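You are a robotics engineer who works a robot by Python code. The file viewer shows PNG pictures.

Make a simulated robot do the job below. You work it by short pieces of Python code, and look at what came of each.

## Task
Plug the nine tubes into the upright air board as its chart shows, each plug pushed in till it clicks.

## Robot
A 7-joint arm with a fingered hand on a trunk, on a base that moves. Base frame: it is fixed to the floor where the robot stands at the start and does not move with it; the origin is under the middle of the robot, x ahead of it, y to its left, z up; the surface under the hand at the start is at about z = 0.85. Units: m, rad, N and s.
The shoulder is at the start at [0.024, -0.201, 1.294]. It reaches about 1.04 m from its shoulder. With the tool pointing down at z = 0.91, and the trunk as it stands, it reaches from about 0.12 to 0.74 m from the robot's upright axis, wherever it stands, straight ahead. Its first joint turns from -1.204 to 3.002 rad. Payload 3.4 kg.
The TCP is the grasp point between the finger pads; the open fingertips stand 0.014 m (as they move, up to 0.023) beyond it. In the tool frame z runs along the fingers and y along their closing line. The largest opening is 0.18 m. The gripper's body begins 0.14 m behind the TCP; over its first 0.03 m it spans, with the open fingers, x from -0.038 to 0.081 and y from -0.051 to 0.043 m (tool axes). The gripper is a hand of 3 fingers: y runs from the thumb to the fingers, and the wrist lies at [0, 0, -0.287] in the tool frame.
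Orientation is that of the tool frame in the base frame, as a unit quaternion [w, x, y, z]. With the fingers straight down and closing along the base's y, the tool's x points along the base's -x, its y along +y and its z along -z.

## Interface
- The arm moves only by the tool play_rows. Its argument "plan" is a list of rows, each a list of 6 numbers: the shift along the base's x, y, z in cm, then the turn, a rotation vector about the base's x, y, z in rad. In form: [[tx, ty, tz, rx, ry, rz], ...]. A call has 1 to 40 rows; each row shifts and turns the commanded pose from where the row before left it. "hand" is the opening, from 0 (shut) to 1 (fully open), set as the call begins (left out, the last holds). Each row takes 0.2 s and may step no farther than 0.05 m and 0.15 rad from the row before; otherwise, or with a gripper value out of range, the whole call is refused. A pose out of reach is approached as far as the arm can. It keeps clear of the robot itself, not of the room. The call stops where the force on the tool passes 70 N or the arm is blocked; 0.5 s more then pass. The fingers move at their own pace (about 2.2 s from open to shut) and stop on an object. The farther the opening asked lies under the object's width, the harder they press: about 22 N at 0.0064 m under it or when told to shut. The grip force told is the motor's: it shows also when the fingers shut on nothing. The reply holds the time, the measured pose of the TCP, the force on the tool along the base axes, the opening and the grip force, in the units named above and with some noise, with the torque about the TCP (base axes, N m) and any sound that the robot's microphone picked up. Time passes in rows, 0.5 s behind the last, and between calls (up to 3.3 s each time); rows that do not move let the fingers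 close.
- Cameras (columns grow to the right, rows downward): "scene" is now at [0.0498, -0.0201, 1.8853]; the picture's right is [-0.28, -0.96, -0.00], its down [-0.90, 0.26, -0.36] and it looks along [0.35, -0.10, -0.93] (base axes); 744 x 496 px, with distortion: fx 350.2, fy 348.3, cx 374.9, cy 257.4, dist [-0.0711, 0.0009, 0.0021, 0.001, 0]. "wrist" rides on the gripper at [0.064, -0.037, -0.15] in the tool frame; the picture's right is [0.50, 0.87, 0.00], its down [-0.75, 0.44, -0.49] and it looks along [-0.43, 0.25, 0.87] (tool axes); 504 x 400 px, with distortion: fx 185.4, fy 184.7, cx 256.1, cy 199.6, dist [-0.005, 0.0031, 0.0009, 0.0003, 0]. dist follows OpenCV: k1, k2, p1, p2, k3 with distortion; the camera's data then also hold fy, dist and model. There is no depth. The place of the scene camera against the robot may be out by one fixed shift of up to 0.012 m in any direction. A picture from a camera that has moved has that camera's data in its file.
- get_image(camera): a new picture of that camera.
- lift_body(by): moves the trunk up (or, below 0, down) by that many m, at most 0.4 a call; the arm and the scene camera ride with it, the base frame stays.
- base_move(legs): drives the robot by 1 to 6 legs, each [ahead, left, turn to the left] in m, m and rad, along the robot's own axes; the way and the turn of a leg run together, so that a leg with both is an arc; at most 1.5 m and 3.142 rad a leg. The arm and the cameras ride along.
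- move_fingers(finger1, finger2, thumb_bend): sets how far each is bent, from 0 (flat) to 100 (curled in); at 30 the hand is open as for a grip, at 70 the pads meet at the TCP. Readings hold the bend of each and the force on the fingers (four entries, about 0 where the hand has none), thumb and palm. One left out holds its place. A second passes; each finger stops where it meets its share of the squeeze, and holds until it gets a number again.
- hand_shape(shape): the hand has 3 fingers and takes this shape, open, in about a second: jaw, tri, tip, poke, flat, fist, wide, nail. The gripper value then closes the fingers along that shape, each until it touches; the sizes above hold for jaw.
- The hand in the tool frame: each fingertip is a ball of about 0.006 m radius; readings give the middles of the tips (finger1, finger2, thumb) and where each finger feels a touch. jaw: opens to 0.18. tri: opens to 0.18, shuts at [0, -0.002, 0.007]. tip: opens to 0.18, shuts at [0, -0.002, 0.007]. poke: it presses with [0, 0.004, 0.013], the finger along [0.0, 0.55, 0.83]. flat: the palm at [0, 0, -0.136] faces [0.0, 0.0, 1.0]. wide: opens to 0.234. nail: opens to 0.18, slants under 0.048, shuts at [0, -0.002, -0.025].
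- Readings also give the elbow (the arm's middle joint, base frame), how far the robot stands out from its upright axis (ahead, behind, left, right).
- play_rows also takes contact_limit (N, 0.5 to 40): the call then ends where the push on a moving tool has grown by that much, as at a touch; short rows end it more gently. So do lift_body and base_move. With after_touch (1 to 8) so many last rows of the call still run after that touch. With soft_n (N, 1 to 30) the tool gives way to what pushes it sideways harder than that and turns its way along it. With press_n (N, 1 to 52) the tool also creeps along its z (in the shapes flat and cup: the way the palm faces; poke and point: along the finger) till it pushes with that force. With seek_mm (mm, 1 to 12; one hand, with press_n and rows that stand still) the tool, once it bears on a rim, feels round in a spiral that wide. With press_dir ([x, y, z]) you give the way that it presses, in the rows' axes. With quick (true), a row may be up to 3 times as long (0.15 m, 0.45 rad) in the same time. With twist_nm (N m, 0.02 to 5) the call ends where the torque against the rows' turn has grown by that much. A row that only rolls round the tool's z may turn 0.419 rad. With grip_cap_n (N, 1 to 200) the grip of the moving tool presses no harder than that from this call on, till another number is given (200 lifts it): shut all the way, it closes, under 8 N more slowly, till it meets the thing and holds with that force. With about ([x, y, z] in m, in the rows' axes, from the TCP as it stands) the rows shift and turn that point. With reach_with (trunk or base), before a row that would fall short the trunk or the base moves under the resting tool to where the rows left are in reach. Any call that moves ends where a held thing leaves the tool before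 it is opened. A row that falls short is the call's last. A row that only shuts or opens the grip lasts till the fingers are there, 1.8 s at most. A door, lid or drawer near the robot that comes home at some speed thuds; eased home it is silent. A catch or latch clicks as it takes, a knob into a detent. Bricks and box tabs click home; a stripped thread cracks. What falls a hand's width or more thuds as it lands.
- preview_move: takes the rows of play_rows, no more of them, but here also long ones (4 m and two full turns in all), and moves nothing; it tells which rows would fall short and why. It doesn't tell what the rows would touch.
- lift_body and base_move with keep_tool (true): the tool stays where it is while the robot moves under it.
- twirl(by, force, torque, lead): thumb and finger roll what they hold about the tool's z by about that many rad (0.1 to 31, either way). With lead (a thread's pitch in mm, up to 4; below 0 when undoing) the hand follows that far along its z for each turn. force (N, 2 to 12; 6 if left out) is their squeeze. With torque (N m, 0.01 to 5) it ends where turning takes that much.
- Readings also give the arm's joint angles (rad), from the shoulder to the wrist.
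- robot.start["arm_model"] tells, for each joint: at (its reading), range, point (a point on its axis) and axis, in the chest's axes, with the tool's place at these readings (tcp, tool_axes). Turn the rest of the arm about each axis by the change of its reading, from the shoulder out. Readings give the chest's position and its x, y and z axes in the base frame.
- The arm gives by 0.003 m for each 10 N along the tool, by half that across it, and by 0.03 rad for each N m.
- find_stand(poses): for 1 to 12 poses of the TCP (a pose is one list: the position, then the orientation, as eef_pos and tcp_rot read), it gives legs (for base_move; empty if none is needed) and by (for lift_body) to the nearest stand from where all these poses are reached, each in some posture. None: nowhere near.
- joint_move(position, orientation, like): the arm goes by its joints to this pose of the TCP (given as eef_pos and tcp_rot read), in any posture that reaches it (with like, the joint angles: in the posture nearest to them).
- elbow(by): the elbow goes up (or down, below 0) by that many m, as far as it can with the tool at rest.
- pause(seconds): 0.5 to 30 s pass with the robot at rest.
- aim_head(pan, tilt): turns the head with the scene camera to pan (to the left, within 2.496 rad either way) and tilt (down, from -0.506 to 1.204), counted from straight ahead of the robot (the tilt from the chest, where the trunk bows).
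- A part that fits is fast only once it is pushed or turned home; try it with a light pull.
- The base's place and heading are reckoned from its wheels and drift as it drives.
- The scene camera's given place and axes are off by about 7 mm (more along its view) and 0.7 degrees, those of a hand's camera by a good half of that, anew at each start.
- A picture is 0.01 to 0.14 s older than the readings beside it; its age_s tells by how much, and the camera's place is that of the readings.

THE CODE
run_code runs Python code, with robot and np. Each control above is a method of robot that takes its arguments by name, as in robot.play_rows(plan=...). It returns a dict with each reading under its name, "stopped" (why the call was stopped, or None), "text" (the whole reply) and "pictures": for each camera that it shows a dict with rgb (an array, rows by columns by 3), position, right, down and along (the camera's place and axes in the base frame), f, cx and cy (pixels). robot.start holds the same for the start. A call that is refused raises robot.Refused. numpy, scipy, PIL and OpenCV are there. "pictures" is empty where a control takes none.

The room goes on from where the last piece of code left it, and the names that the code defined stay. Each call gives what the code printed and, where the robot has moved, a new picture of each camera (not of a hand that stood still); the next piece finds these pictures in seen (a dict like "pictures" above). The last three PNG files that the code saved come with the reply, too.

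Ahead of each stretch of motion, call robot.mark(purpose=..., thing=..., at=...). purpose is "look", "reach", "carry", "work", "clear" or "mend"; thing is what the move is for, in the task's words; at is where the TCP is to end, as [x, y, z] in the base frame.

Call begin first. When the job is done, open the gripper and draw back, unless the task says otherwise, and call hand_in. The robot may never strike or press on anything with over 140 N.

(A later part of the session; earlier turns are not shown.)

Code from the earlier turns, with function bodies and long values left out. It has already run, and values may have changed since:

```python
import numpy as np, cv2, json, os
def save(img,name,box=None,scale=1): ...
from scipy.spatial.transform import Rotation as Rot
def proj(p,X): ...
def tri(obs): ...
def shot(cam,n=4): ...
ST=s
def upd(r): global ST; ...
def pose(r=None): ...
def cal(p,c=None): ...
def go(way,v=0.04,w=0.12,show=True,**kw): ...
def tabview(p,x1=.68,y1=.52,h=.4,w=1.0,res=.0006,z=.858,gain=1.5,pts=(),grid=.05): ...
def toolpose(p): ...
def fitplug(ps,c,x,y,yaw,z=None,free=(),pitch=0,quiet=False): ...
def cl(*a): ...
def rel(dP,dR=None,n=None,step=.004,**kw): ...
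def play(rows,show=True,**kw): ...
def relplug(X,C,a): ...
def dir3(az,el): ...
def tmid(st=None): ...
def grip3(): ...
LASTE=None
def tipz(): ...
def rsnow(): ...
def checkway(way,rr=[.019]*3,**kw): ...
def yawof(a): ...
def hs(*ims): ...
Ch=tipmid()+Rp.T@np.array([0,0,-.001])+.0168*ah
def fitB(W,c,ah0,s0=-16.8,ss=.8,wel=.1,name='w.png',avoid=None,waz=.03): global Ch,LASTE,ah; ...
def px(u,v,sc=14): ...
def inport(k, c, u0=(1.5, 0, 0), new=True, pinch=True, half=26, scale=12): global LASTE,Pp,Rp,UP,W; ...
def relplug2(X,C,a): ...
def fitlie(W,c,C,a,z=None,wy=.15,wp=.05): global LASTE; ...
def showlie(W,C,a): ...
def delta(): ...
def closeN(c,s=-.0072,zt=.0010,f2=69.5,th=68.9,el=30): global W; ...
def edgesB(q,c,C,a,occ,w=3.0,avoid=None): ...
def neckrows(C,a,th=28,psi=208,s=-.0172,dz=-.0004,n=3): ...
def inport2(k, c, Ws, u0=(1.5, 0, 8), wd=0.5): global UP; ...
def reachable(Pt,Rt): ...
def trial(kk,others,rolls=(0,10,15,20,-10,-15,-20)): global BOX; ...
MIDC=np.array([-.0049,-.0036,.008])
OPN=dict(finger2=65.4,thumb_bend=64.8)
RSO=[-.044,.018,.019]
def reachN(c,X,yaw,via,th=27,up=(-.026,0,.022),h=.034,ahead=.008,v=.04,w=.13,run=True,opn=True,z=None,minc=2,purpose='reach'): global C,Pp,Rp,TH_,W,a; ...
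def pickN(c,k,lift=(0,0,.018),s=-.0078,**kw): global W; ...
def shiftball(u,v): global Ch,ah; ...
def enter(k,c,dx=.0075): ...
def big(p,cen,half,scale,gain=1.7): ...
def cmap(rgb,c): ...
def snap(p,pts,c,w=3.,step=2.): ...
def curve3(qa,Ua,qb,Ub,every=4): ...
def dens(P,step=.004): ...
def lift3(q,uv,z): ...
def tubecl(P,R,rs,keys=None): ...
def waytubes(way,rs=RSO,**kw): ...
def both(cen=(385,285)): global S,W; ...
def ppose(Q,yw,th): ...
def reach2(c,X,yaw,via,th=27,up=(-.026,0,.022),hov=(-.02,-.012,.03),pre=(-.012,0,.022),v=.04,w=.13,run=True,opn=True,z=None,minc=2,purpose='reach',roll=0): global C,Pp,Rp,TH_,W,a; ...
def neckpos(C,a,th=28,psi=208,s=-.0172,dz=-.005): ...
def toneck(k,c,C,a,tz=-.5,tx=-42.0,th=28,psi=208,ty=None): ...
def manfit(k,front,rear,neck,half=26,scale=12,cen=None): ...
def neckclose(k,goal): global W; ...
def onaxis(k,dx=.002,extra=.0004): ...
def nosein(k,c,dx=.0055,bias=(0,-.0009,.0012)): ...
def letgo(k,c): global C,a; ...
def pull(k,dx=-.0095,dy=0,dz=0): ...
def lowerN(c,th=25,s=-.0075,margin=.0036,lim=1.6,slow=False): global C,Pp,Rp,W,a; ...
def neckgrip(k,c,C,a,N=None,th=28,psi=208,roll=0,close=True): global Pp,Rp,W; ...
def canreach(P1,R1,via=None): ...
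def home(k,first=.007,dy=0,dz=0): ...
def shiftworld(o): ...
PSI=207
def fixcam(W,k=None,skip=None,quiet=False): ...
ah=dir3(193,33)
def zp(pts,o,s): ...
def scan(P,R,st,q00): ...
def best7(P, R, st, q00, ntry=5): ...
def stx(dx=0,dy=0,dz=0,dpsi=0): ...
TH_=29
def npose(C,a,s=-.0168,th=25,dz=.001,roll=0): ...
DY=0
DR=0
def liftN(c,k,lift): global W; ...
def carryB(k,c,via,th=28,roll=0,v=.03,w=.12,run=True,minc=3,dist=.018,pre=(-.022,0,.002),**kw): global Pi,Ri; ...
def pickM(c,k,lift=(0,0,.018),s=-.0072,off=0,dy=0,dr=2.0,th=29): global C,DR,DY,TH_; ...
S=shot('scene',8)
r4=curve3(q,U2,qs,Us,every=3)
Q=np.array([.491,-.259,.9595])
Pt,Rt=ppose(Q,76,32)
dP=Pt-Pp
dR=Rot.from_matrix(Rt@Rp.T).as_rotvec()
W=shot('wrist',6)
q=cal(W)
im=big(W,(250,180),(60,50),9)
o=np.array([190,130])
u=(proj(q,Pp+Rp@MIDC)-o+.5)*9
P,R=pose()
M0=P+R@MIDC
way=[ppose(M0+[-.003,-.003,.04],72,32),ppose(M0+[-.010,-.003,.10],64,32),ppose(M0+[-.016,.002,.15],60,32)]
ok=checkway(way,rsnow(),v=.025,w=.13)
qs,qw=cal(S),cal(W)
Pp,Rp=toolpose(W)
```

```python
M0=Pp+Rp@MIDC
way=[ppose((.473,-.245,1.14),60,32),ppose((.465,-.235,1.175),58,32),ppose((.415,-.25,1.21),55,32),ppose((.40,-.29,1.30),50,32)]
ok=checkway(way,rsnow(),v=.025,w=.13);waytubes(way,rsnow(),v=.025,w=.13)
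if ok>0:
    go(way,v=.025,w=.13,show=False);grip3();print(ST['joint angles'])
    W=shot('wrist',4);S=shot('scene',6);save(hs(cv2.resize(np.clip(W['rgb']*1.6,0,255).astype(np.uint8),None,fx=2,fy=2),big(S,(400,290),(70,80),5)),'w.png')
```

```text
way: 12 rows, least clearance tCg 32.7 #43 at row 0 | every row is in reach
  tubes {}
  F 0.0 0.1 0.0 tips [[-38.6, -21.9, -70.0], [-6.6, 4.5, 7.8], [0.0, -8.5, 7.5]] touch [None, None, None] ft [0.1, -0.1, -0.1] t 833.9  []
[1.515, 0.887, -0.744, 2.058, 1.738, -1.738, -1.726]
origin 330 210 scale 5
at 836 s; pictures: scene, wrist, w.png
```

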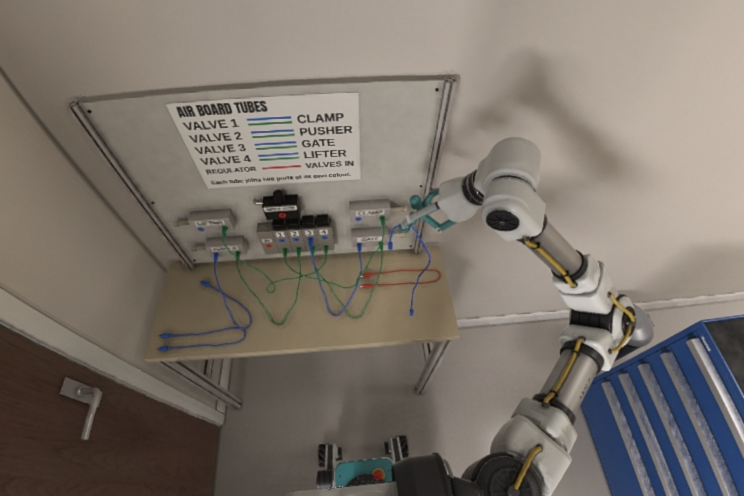

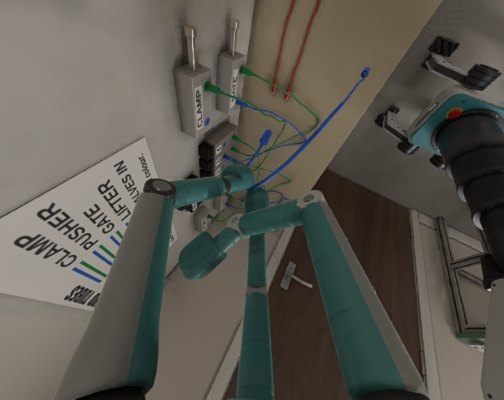

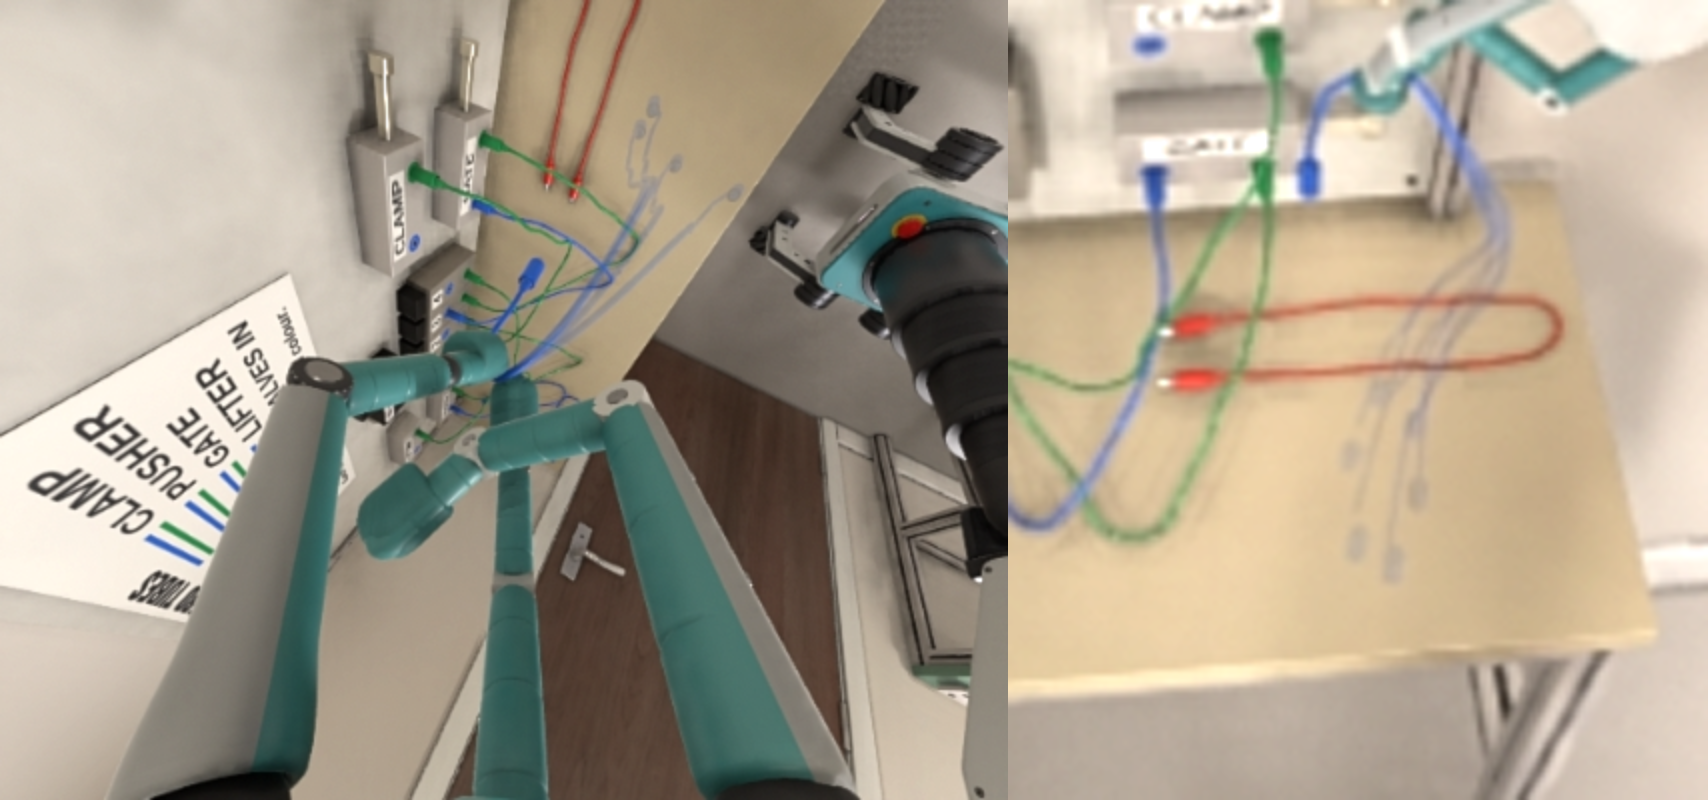

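```python
upd(robot.pause(seconds=2.5))
W=shot('wrist',3);S=shot('scene',3);qs,qw=cal(S),cal(W)
save(hs(big(W,(300,120),(80,80),5),big(S,(400,290),(70,80),5)),'w.png')
```

```text
origin 220 40 scale 5
origin 330 210 scale 5
at 844 s; pictures: scene, wrist, w.png
```

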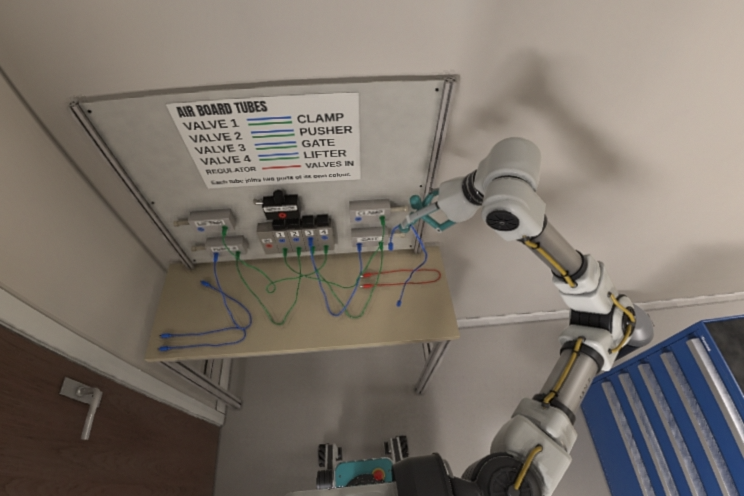

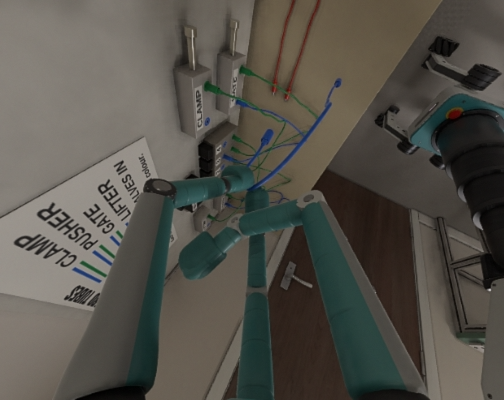

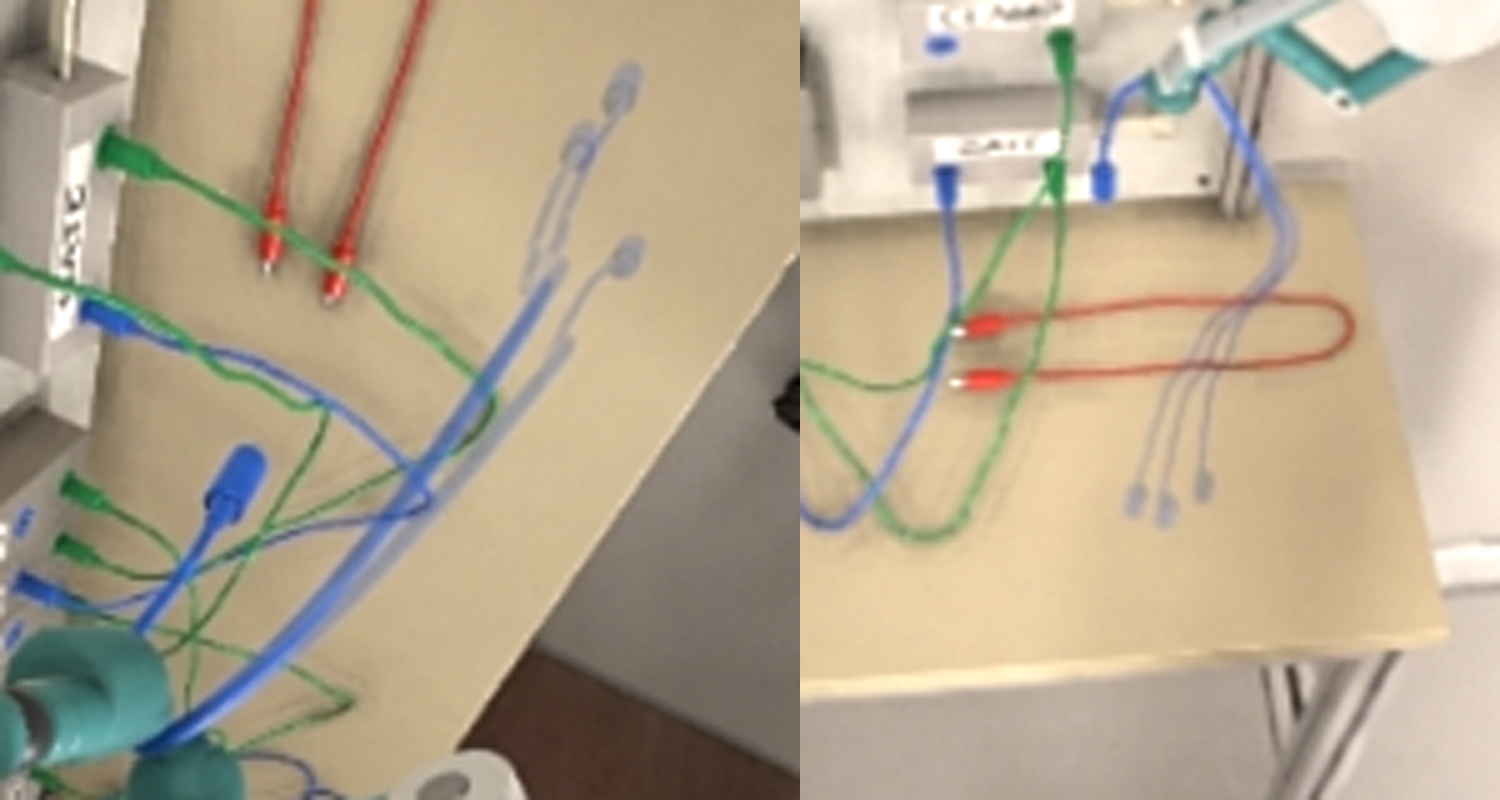

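```python
Pp,Rp=toolpose(W);M0=Pp+Rp@MIDC;print('pinch',M0)
print('RBf',tri([(qs,np.array([403.6,309.])),(qw,np.array([341.5,72.]))]))
print('RBb',tri([(qs,zp([(303,180)],(330,210),5)[0]),(qw,zp([(235,485)],(220,40),5)[0])]))
way=[ppose((.385,-.18,1.30),68,31),ppose((.375,-.10,1.265),84,30),ppose((.385,-.17,1.14),88,29),ppose((.395,-.27,1.01),88,29),ppose((.398,-.345,.92),87,29),ppose((.398,-.385,.868),86,29)]
ok=checkway(way,rsnow(),v=.022,w=.1);waytubes(way,rsnow(),v=.022,w=.1)
```

```text
pinch [ 0.3998 -0.2881  1.3002]
RBf (array([ 0.3821, -0.3049,  0.8968]), [array([-1.3, -1. ]), array([ 2.4, -1.4])])
RBb (array([ 0.4331, -0.2585,  1.1717]), [array([0.1, 0.2]), array([-0.3,  0.1])])
  way: 34 rows, least clearance tCg 64.1 #55 at row 22 | every row is in reach
  tubes {}
at 847 s; pictures: scene, wrist
```

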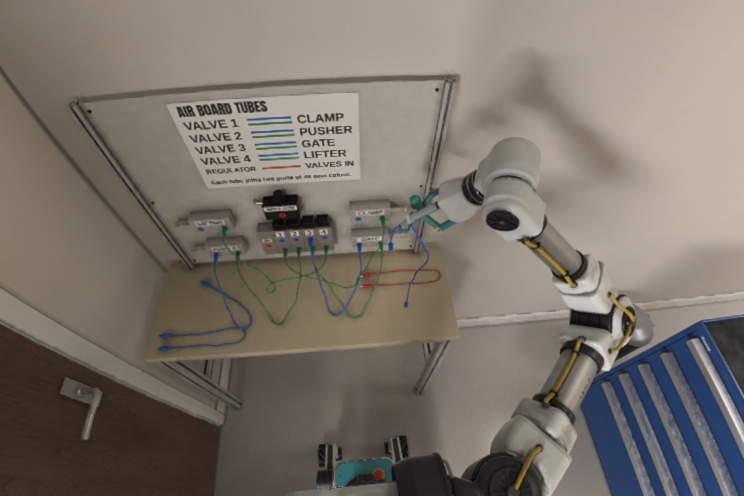

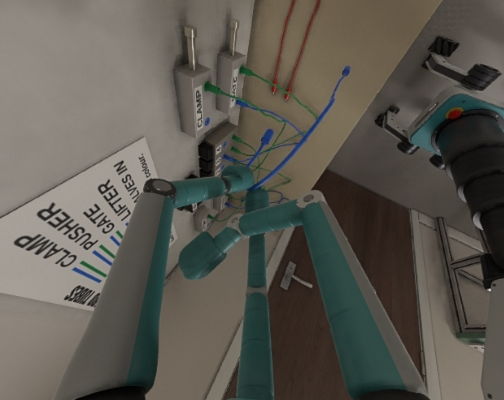

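```python
way=[ppose((.362,-.22,1.315),62,31),ppose((.343,-.12,1.305),78,30),ppose((.342,-.105,1.275),84,30),ppose((.35,-.16,1.215),88,29),ppose((.37,-.225,1.12),88,29)]
ok=checkway(way,rsnow(),v=.02,w=.1)
if ok>5:
    robot.mark(purpose='mend',thing='lay the blue tube back on the table',at=ppose((.398,-.385,.86),86,29)[0].round(3).tolist())
    go(way,v=.02,w=.1,show=False);grip3();print(ST['joint angles'])
    W=shot('wrist',3);S=shot('scene',4);save(hs(cv2.resize(np.clip(W['rgb']*1.6,0,255).astype(np.uint8),None,fx=2,fy=2),big(S,(385,290),(70,80),5)),'w.png')
```

```text
way: 23 rows, least clearance tCg 120.3 #53 at row 22 | every row is in reach
  F 0.0 0.1 0.0 tips [[-38.6, -21.9, -70.0], [-6.6, 4.5, 7.8], [0.0, -8.5, 7.5]] touch [None, None, None] ft [-0.2, -0.1, 0.4] t 852.1  []
[1.203, 0.822, -0.82, 2.049, 1.735, -1.628, -2.396]
origin 315 210 scale 5
at 853 s; pictures: scene, wrist, w.png
```

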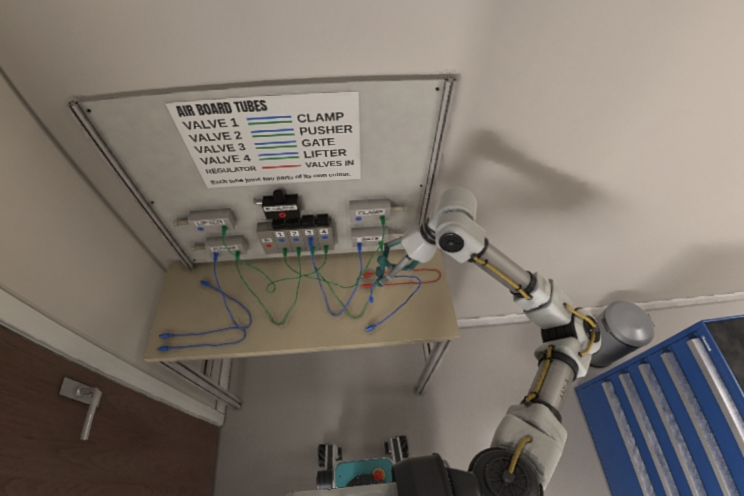

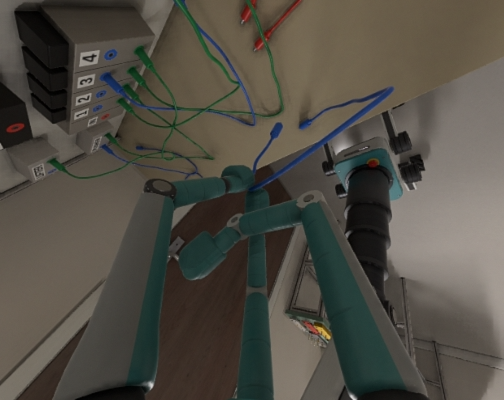

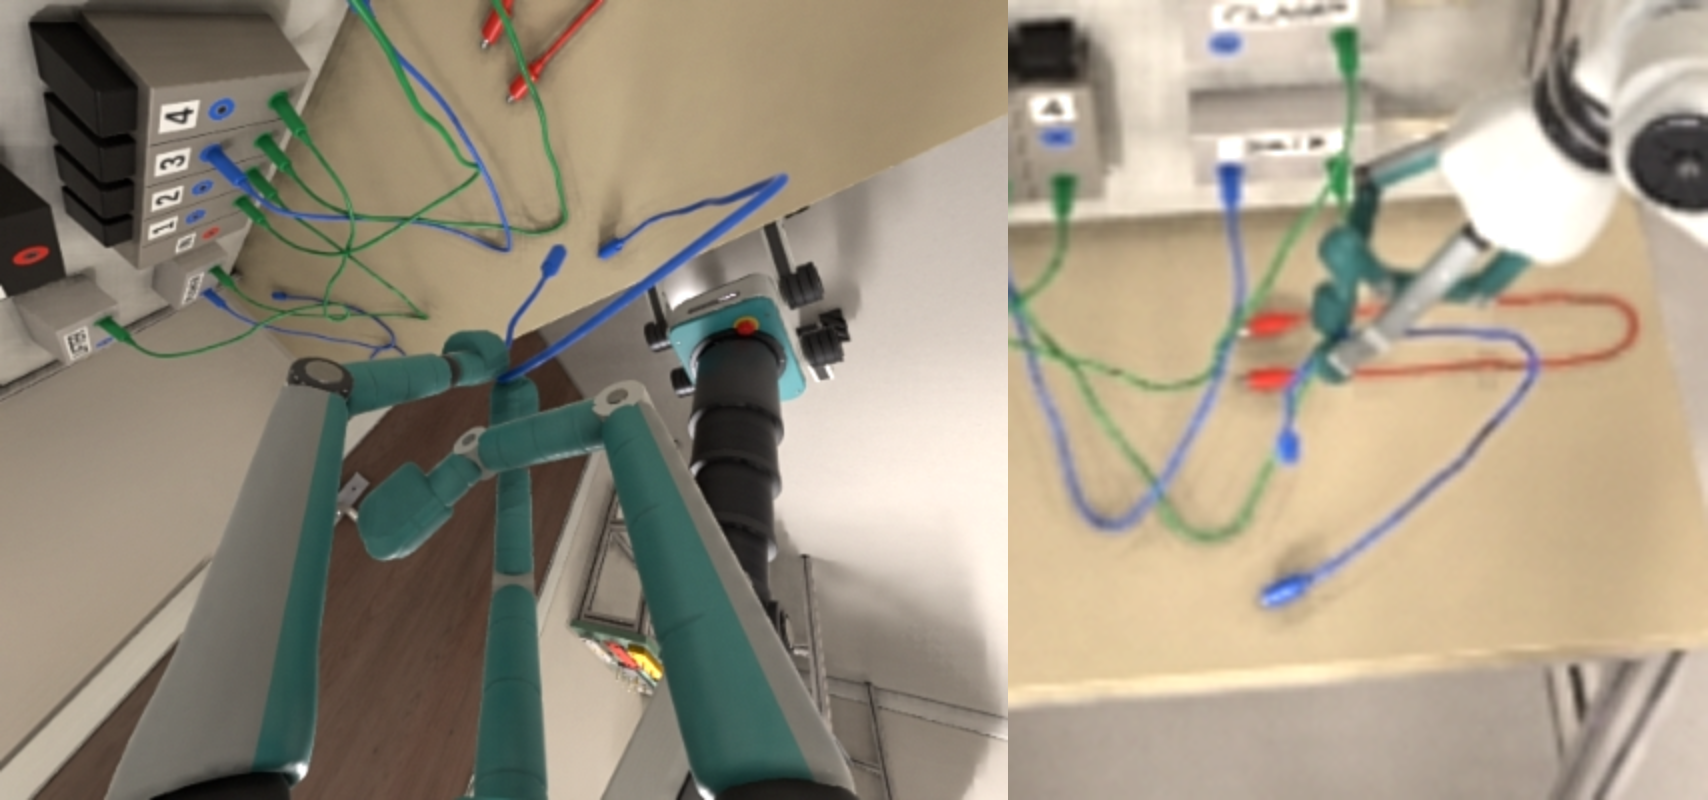

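```python
way=[ppose((.392,-.268,1.005),88,29),ppose((.399,-.325,.945),87,29),ppose((.400,-.368,.885),86,29),ppose((.400,-.378,.862),86,29)]
ok=checkway(way,rsnow(),v=.02,w=.1)
if ok>5:
    go(way,v=.02,w=.1,show=False);grip3();tipz();print(ST['joint angles'])
    W=shot('wrist',4);S=shot('scene',6);save(tabview(cal(S),x1=.56,y1=-.12,h=.32,w=.46,res=.0004),'t.png')
```

```text
way: 18 rows, least clearance tCg 69.5 #55 at row 6 | every row is in reach
  F 0.1 0.0 0.0 tips [[-38.6, -21.9, -70.0], [-6.3, 3.9, 8.6], [0.4, -7.8, 6.9]] touch [None, None, None] ft [0.3, 0.7, -0.5] t 856.5  []
  tip heights (eef) [98.2  9.8 11. ]
[0.77, 0.993, -0.885, 1.763, 1.559, -1.299, -2.981]
at 857 s; pictures: scene, wrist, t.png
```

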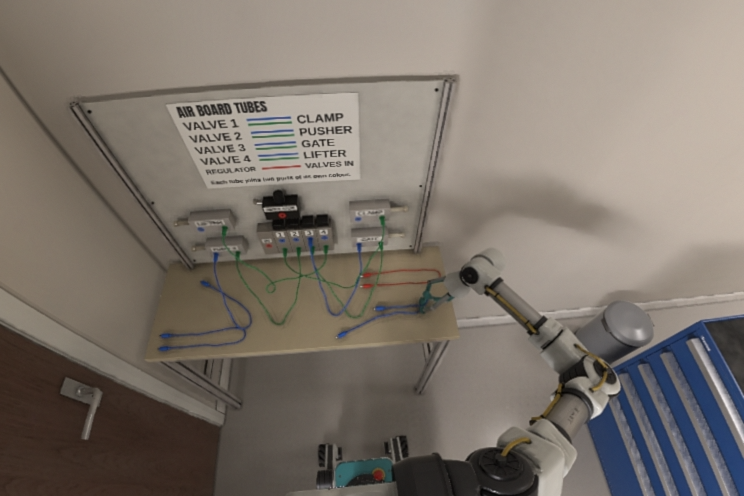

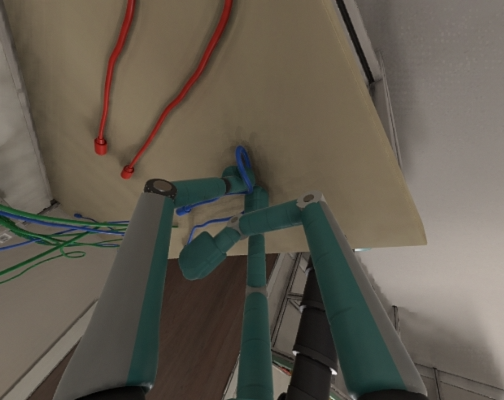

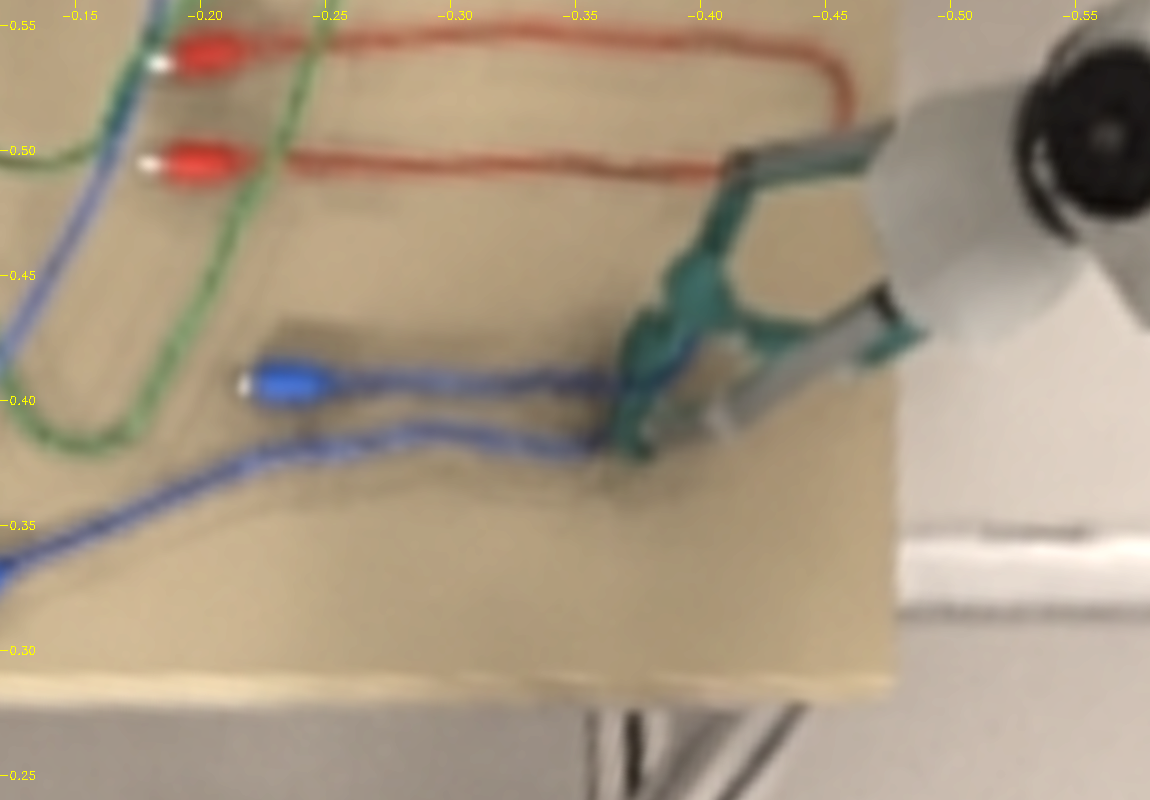

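```python
save(hs(big(W,(225,195),(60,60),7),big(S,(420,305),(35,35),12)),'w.png')
```

```text
origin 165 135 scale 7
origin 385 270 scale 12
at 857 s; pictures: w.png
```

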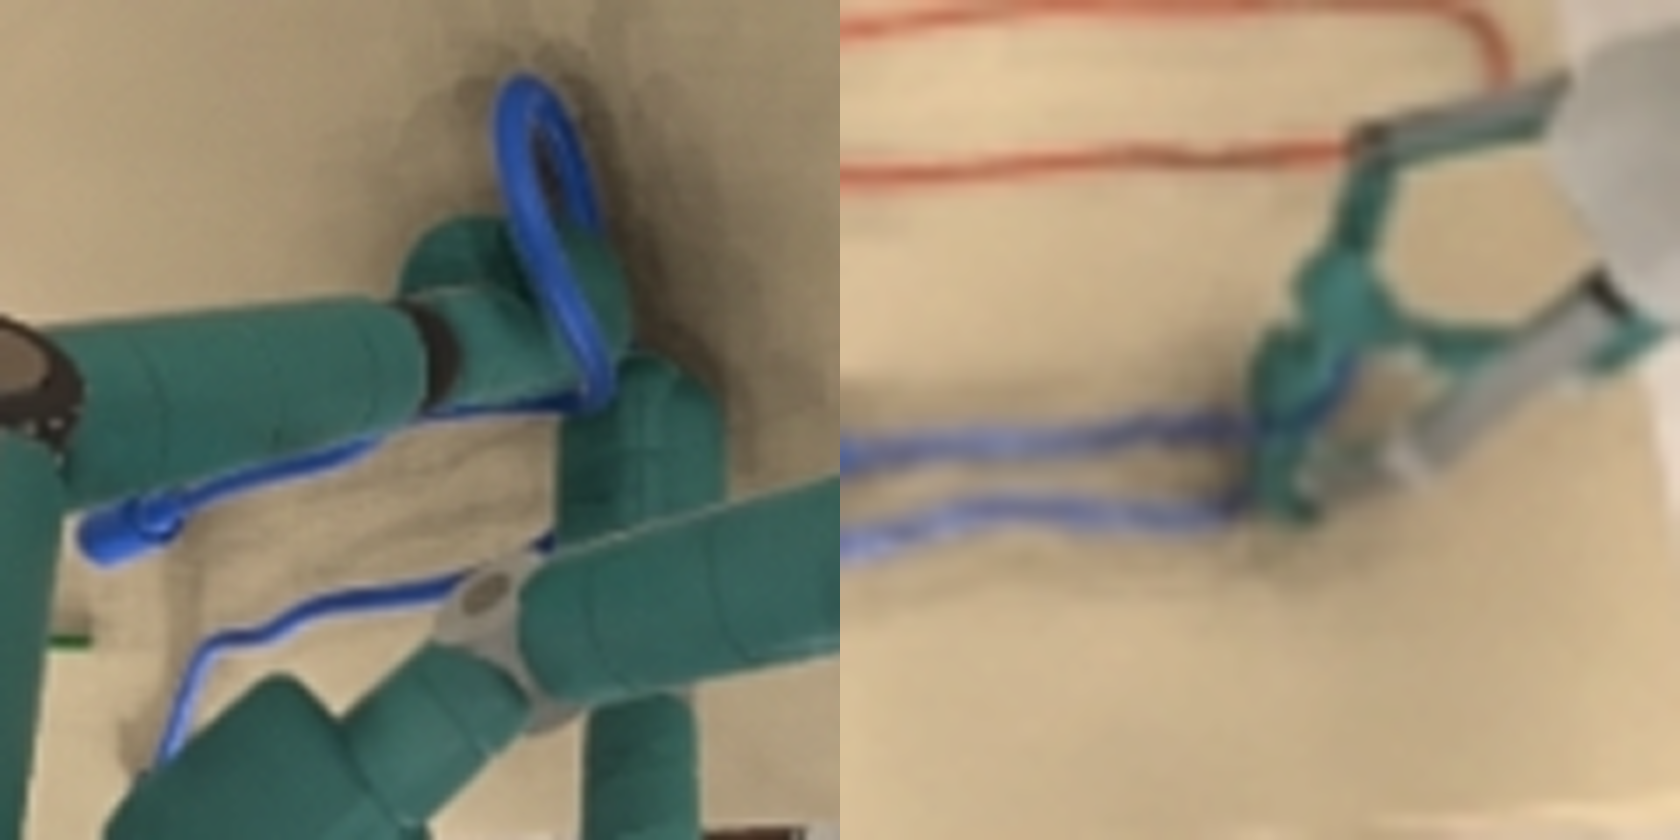

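```python
robot.mark(purpose='clear',thing='blue tube',at=(pose()[0]+[0,.05,.03]).round(3).tolist())
play(rel([0,0,.004],n=1),show=False)
upd(robot.move_fingers(**OPN));grip3()
W=shot('wrist',4);S=shot('scene',6);save(hs(big(W,(240,180),(90,75),5),tabview(cal(S),x1=.53,y1=-.06,h=.3,w=.44,res=.0004)),'w.png')
```

```text
F 0.0 0.0 0.0 tips [[-38.6, -21.9, -70.0], [-14.8, 8.2, 7.0], [-0.7, -20.7, 6.5]] touch [None, None, None] ft [-0.19, -0.08, 0.1] t 858.3  []
origin 150 105 scale 5
at 858 s; pictures: scene, wrist, w.png
```

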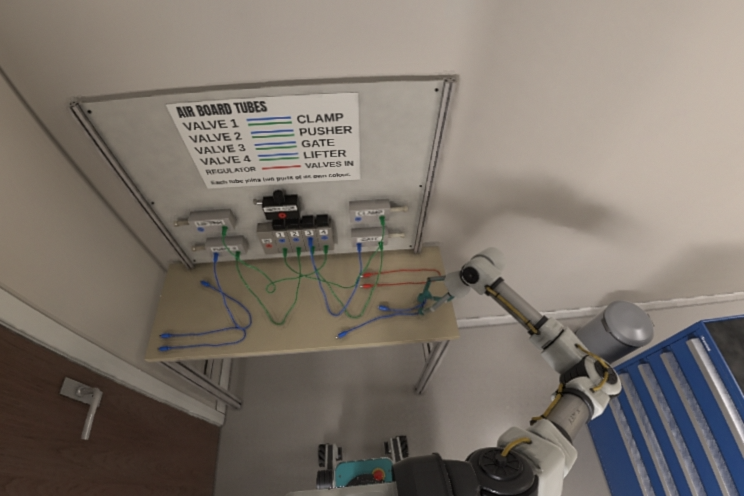

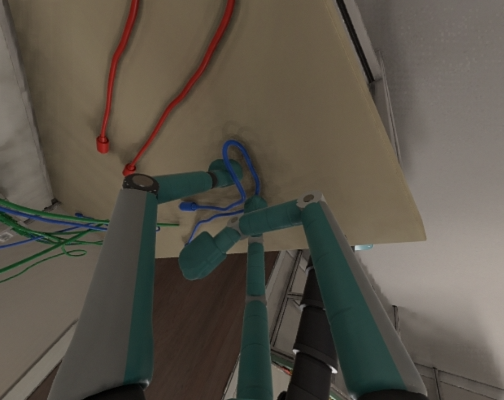

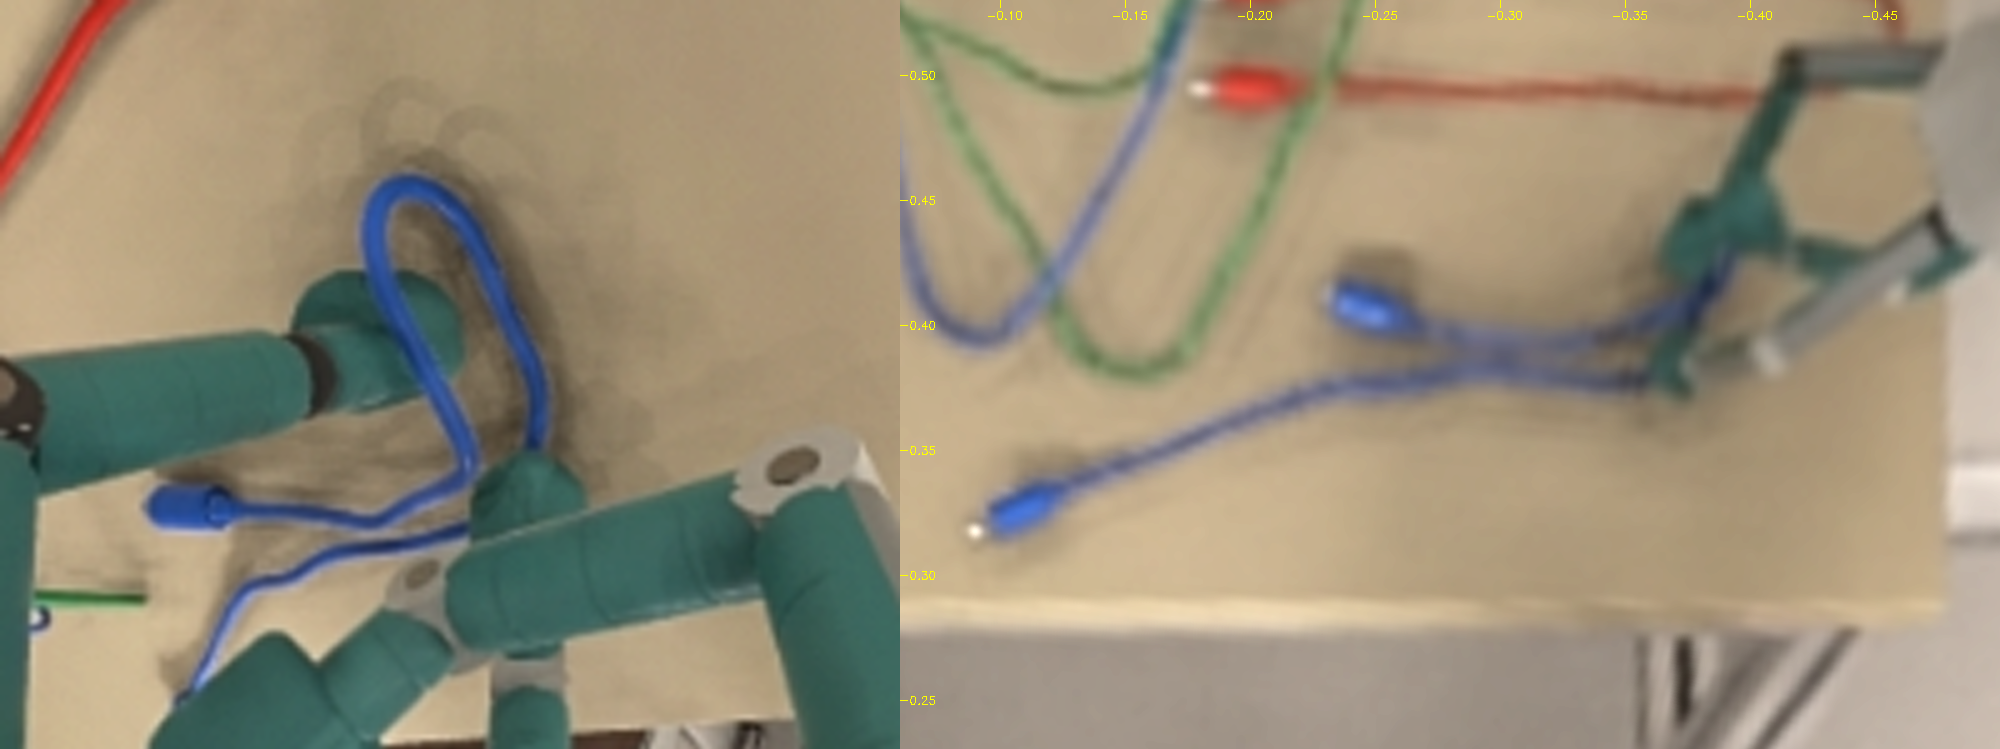

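```python
P,R=pose()
way=[(P+[-.002,.004,.025],R),(P+[-.002,.03,.05],R),(P+[.002,.07,.055],R)]
robot.mark(purpose='reach',thing='blue tube plug',at=[.408,-.254,.862])
go(way,v=.025,w=.13,show=False);grip3()
W=shot('wrist',4);S=shot('scene',6);save(tabview(cal(S),x1=.53,y1=-.06,h=.3,w=.44,res=.0004),'w.png')
```

```text
F 0.0 0.0 0.0 tips [[-38.6, -21.9, -70.0], [-14.8, 8.2, 7.0], [-0.7, -20.7, 6.5]] touch [None, None, None] ft [0.0, 0.1, -0.1] t 860.3  []
at 860 s; pictures: scene, wrist, w.png
```

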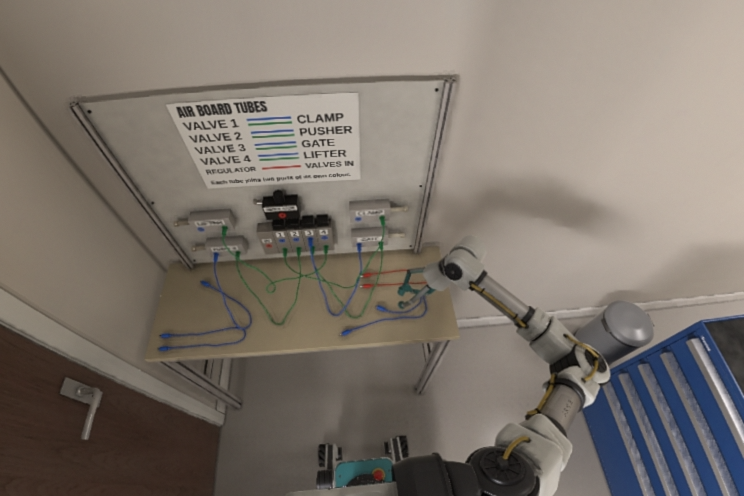

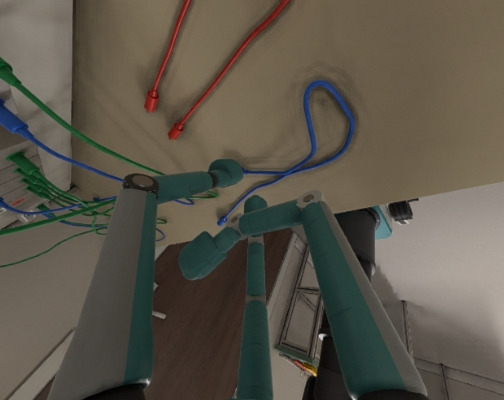

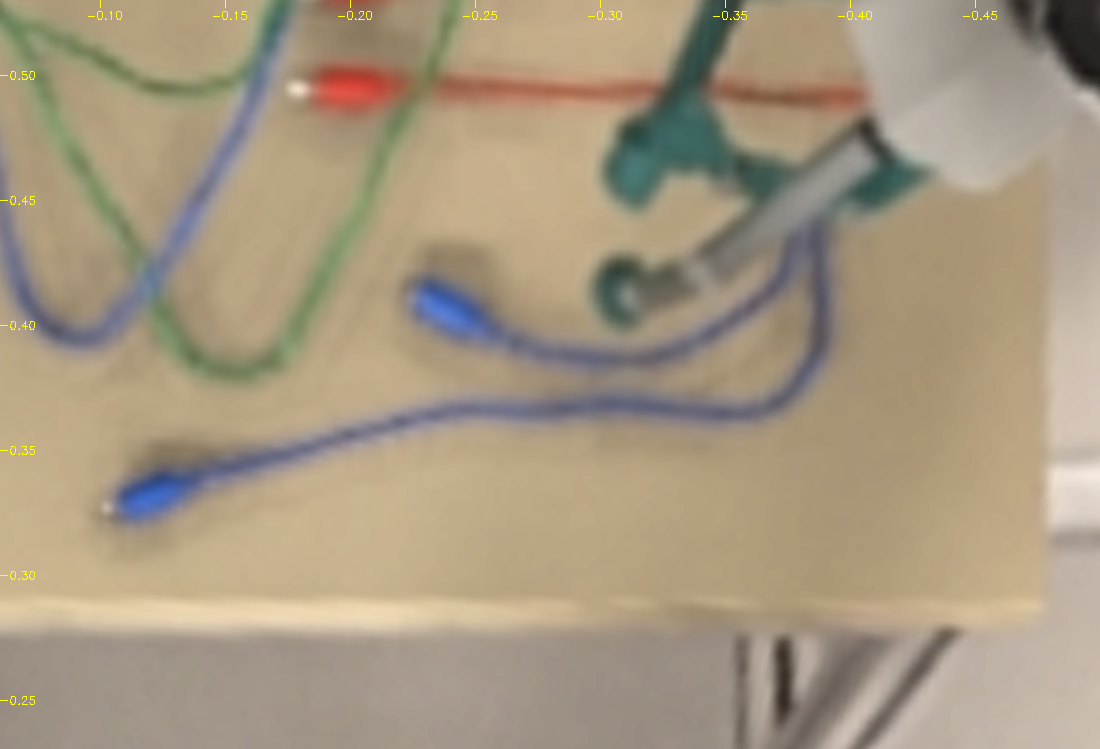

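```python
k,c='1b','b'
C,a=fitplug([S],c,.332,-.12,107,quiet=True);print(C,yawof(a))
reach2(c,C[:2],yawof(a),[((.355,-.22,.925),.6)],th=29,hov=(-.02,-.010,.028),pre=None,up=None,opn=False,v=.04)
```

```text
[ 0.3325 -0.1211  0.857 ] 110.47076217489045
  way: 7 rows, least clearance tCg 53.6 #75 at row 6 | every row is in reach
  tubes {'B2r': (23.6, 48, 6)}
  at hover tCg 53.6 #75 at pick tCg 62.5 #75 {'G1l': (24.5, 47), 'B2r': (18.1, 52)}
  F 0.0 0.0 0.0 tips [[-38.6, -21.9, -70.0], [-14.8, 8.2, 7.0], [-0.7, -20.7, 6.5]] touch [None, None, None] ft [-0.3, -0.2, 0.4] t 862.1  []
[0.922, 0.602, -1.059, 1.848, 1.456, -1.459, -2.901]
lying [ 333.9 -119.8  108.2] n 69 rms 0.19
at 862 s; pictures: scene, wrist, w.png
```

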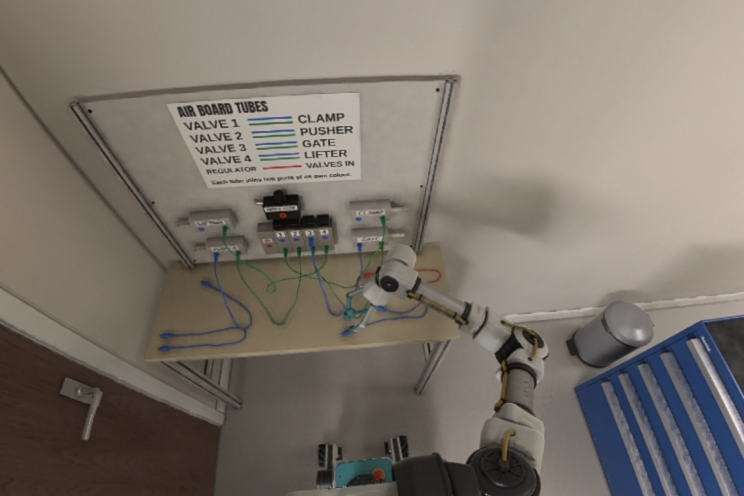

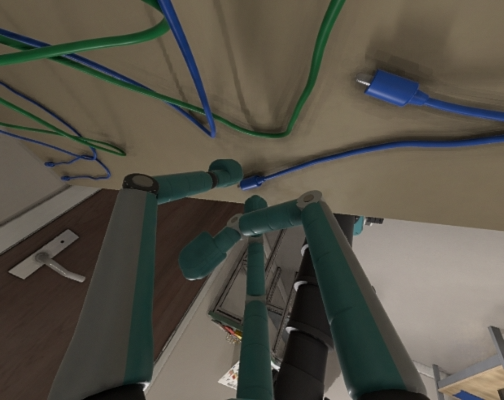

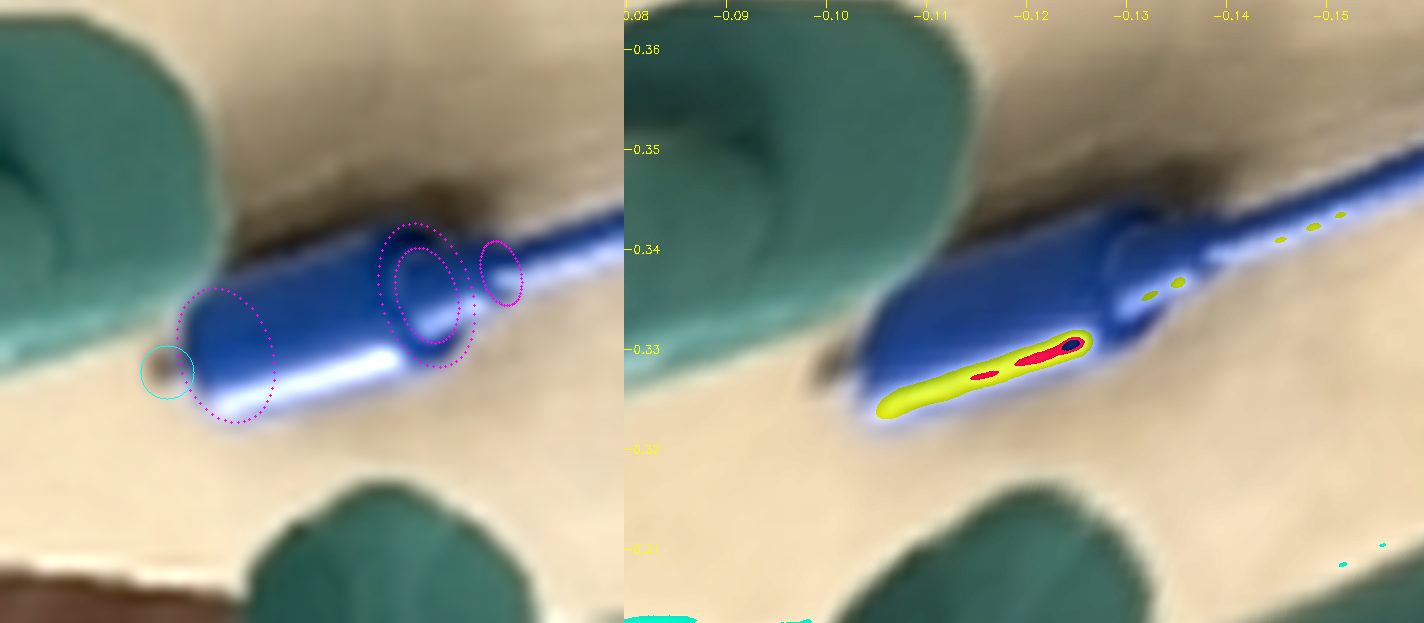

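```python
def closeN(c,s=-.0072,zt=.0010,f2=69.5,th=68.9,el=30,lat=.0009):
    global W
    e=relplug(Pp+Rp@MIDC,C,a)/1e3;l=np.cross([0,0,1],a);Fz=max(0,ST['ft_force'][2])
    dP=np.clip(s-e[0],-.003,.003)*a+(lat-e[1])*l;dP[2]=zt-e[2]+.00025*Fz
    print('  shift',(dP*1e3).round(1));play(rel(dP*[.3,.3,.9],n=1)+rel(dP*[.7,.7,.1],n=1),show=False)
    upd(robot.move_fingers(finger2=f2,thumb_bend=th));grip3();tipz();print(ST['bend'])
    W=shot('wrist',6)
    if tmid() is not None: fitB(W,c,dir3(PSI+DY,el),s0=s*1e3,ss=.25,wel=.1);delta()
def pickM(c,k,lift=(0,0,.018),s=-.0072,off=.0018,dy=-4,dr=1.0,th=29):
    global DY,DR,C,TH_
    DY,DR=dy,dr;TH_=th;C=C+off*np.cross([0,0,1],a)
    try:
        lowerN(c,th=th,s=s+.0012,margin=.0032)
        f=np.array(ST['fingertips']);e=relplug(Pp+f[1:]@Rp.T,C,a);z=((pose()[0]+f@pose()[1].T)[1:,2].min()-.8503)*1e3
        if not(z<9.6 and e[0,1]>9.5 and e[1,1]<-9.5 and len(LASTE)>15): print('CHECK before closing');return False
        closeN(c,s=s,el=th,zt=.0012)
    finally: DY=DR=0
    F=ST['finger forces'];sp=(tmid()-Ch)@ah*1e3 if tmid() is not None else 99
    if min(F[1],F[4])<7.5 or abs(F[1]-F[4])>1.3 or not -8.8<sp<-4: print('CHECK pinch',sp);return False
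    liftN(c,k,lift);return True
pickM(c,k,lift=(-.001,0,.018))
```

```text
move [-16.9  11.5 -25.3] [-0.4  1.  -6.2] tGg 72.7 #72
  F 0.0 0.0 1.3 tips [[-38.6, -21.9, -70.0], [-14.8, 8.2, 7.0], [-0.6, -19.8, 8.2]] touch [None, None, [3.9, -22.0, 15.0]] ft [0.6, -0.7, 0.8] t 865.5 stopped in row 8: the force on the tool changed by as much as was asked; the commanded pose now lies on the row's line, as far along as the tool got []
  tip heights (eef) [92.9  8.8  7.4]
  touch z corr 2.4
lying [ 333.  -119.9  107.8] n 59 rms 0.36
  tips rel plug [[-3.2, 15.3, 2.3], [-4.6, -16.1, 0.9]] closed mid [-6.7, 0.5, -0.4]
  shift [-0.2 -0.6  1.8]
  F 0.1 8.9 8.1 tips [[-38.6, -21.9, -70.0], [-8.8, 7.6, 7.5], [-0.1, -11.6, 6.7]] touch [None, [-6.9, 4.1, 10.4], [-1.1, -8.4, 7.6]] ft [-0.2, 0.47, 1.32] t 867.4  []
  tip heights (eef) [95.4  8.5  9.3]
[100.0, 68.0, 68.0]
inhand az 205.3 el 28.2 pinch at [-5.1  0.4  0.2] ball [-23.6 -11.9  21. ] n 40 rms 0.25
  contact offset: forward 0.6 down 1.8 | tips apart 21.1 touches apart 14.1
  F 0.0 8.1 8.4 tips [[-38.6, -21.9, -70.0], [-7.6, 7.5, 8.3], [-0.1, -11.6, 6.7]] touch [None, [-4.5, 5.3, 9.4], [-1.3, -6.9, 7.2]] ft [0.0, 0.1, -0.4] t 868.7  []
inhand az 197.5 el 31.0 pinch at [-5.   0.8  0.5] ball [-22.7  -7.9  21.5] n 38 rms 0.25
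  contact offset: forward -0.7 down 1.3 | tips apart 20.6 touches apart 12.8
at 869 s; pictures: scene, wrist, w.png
```

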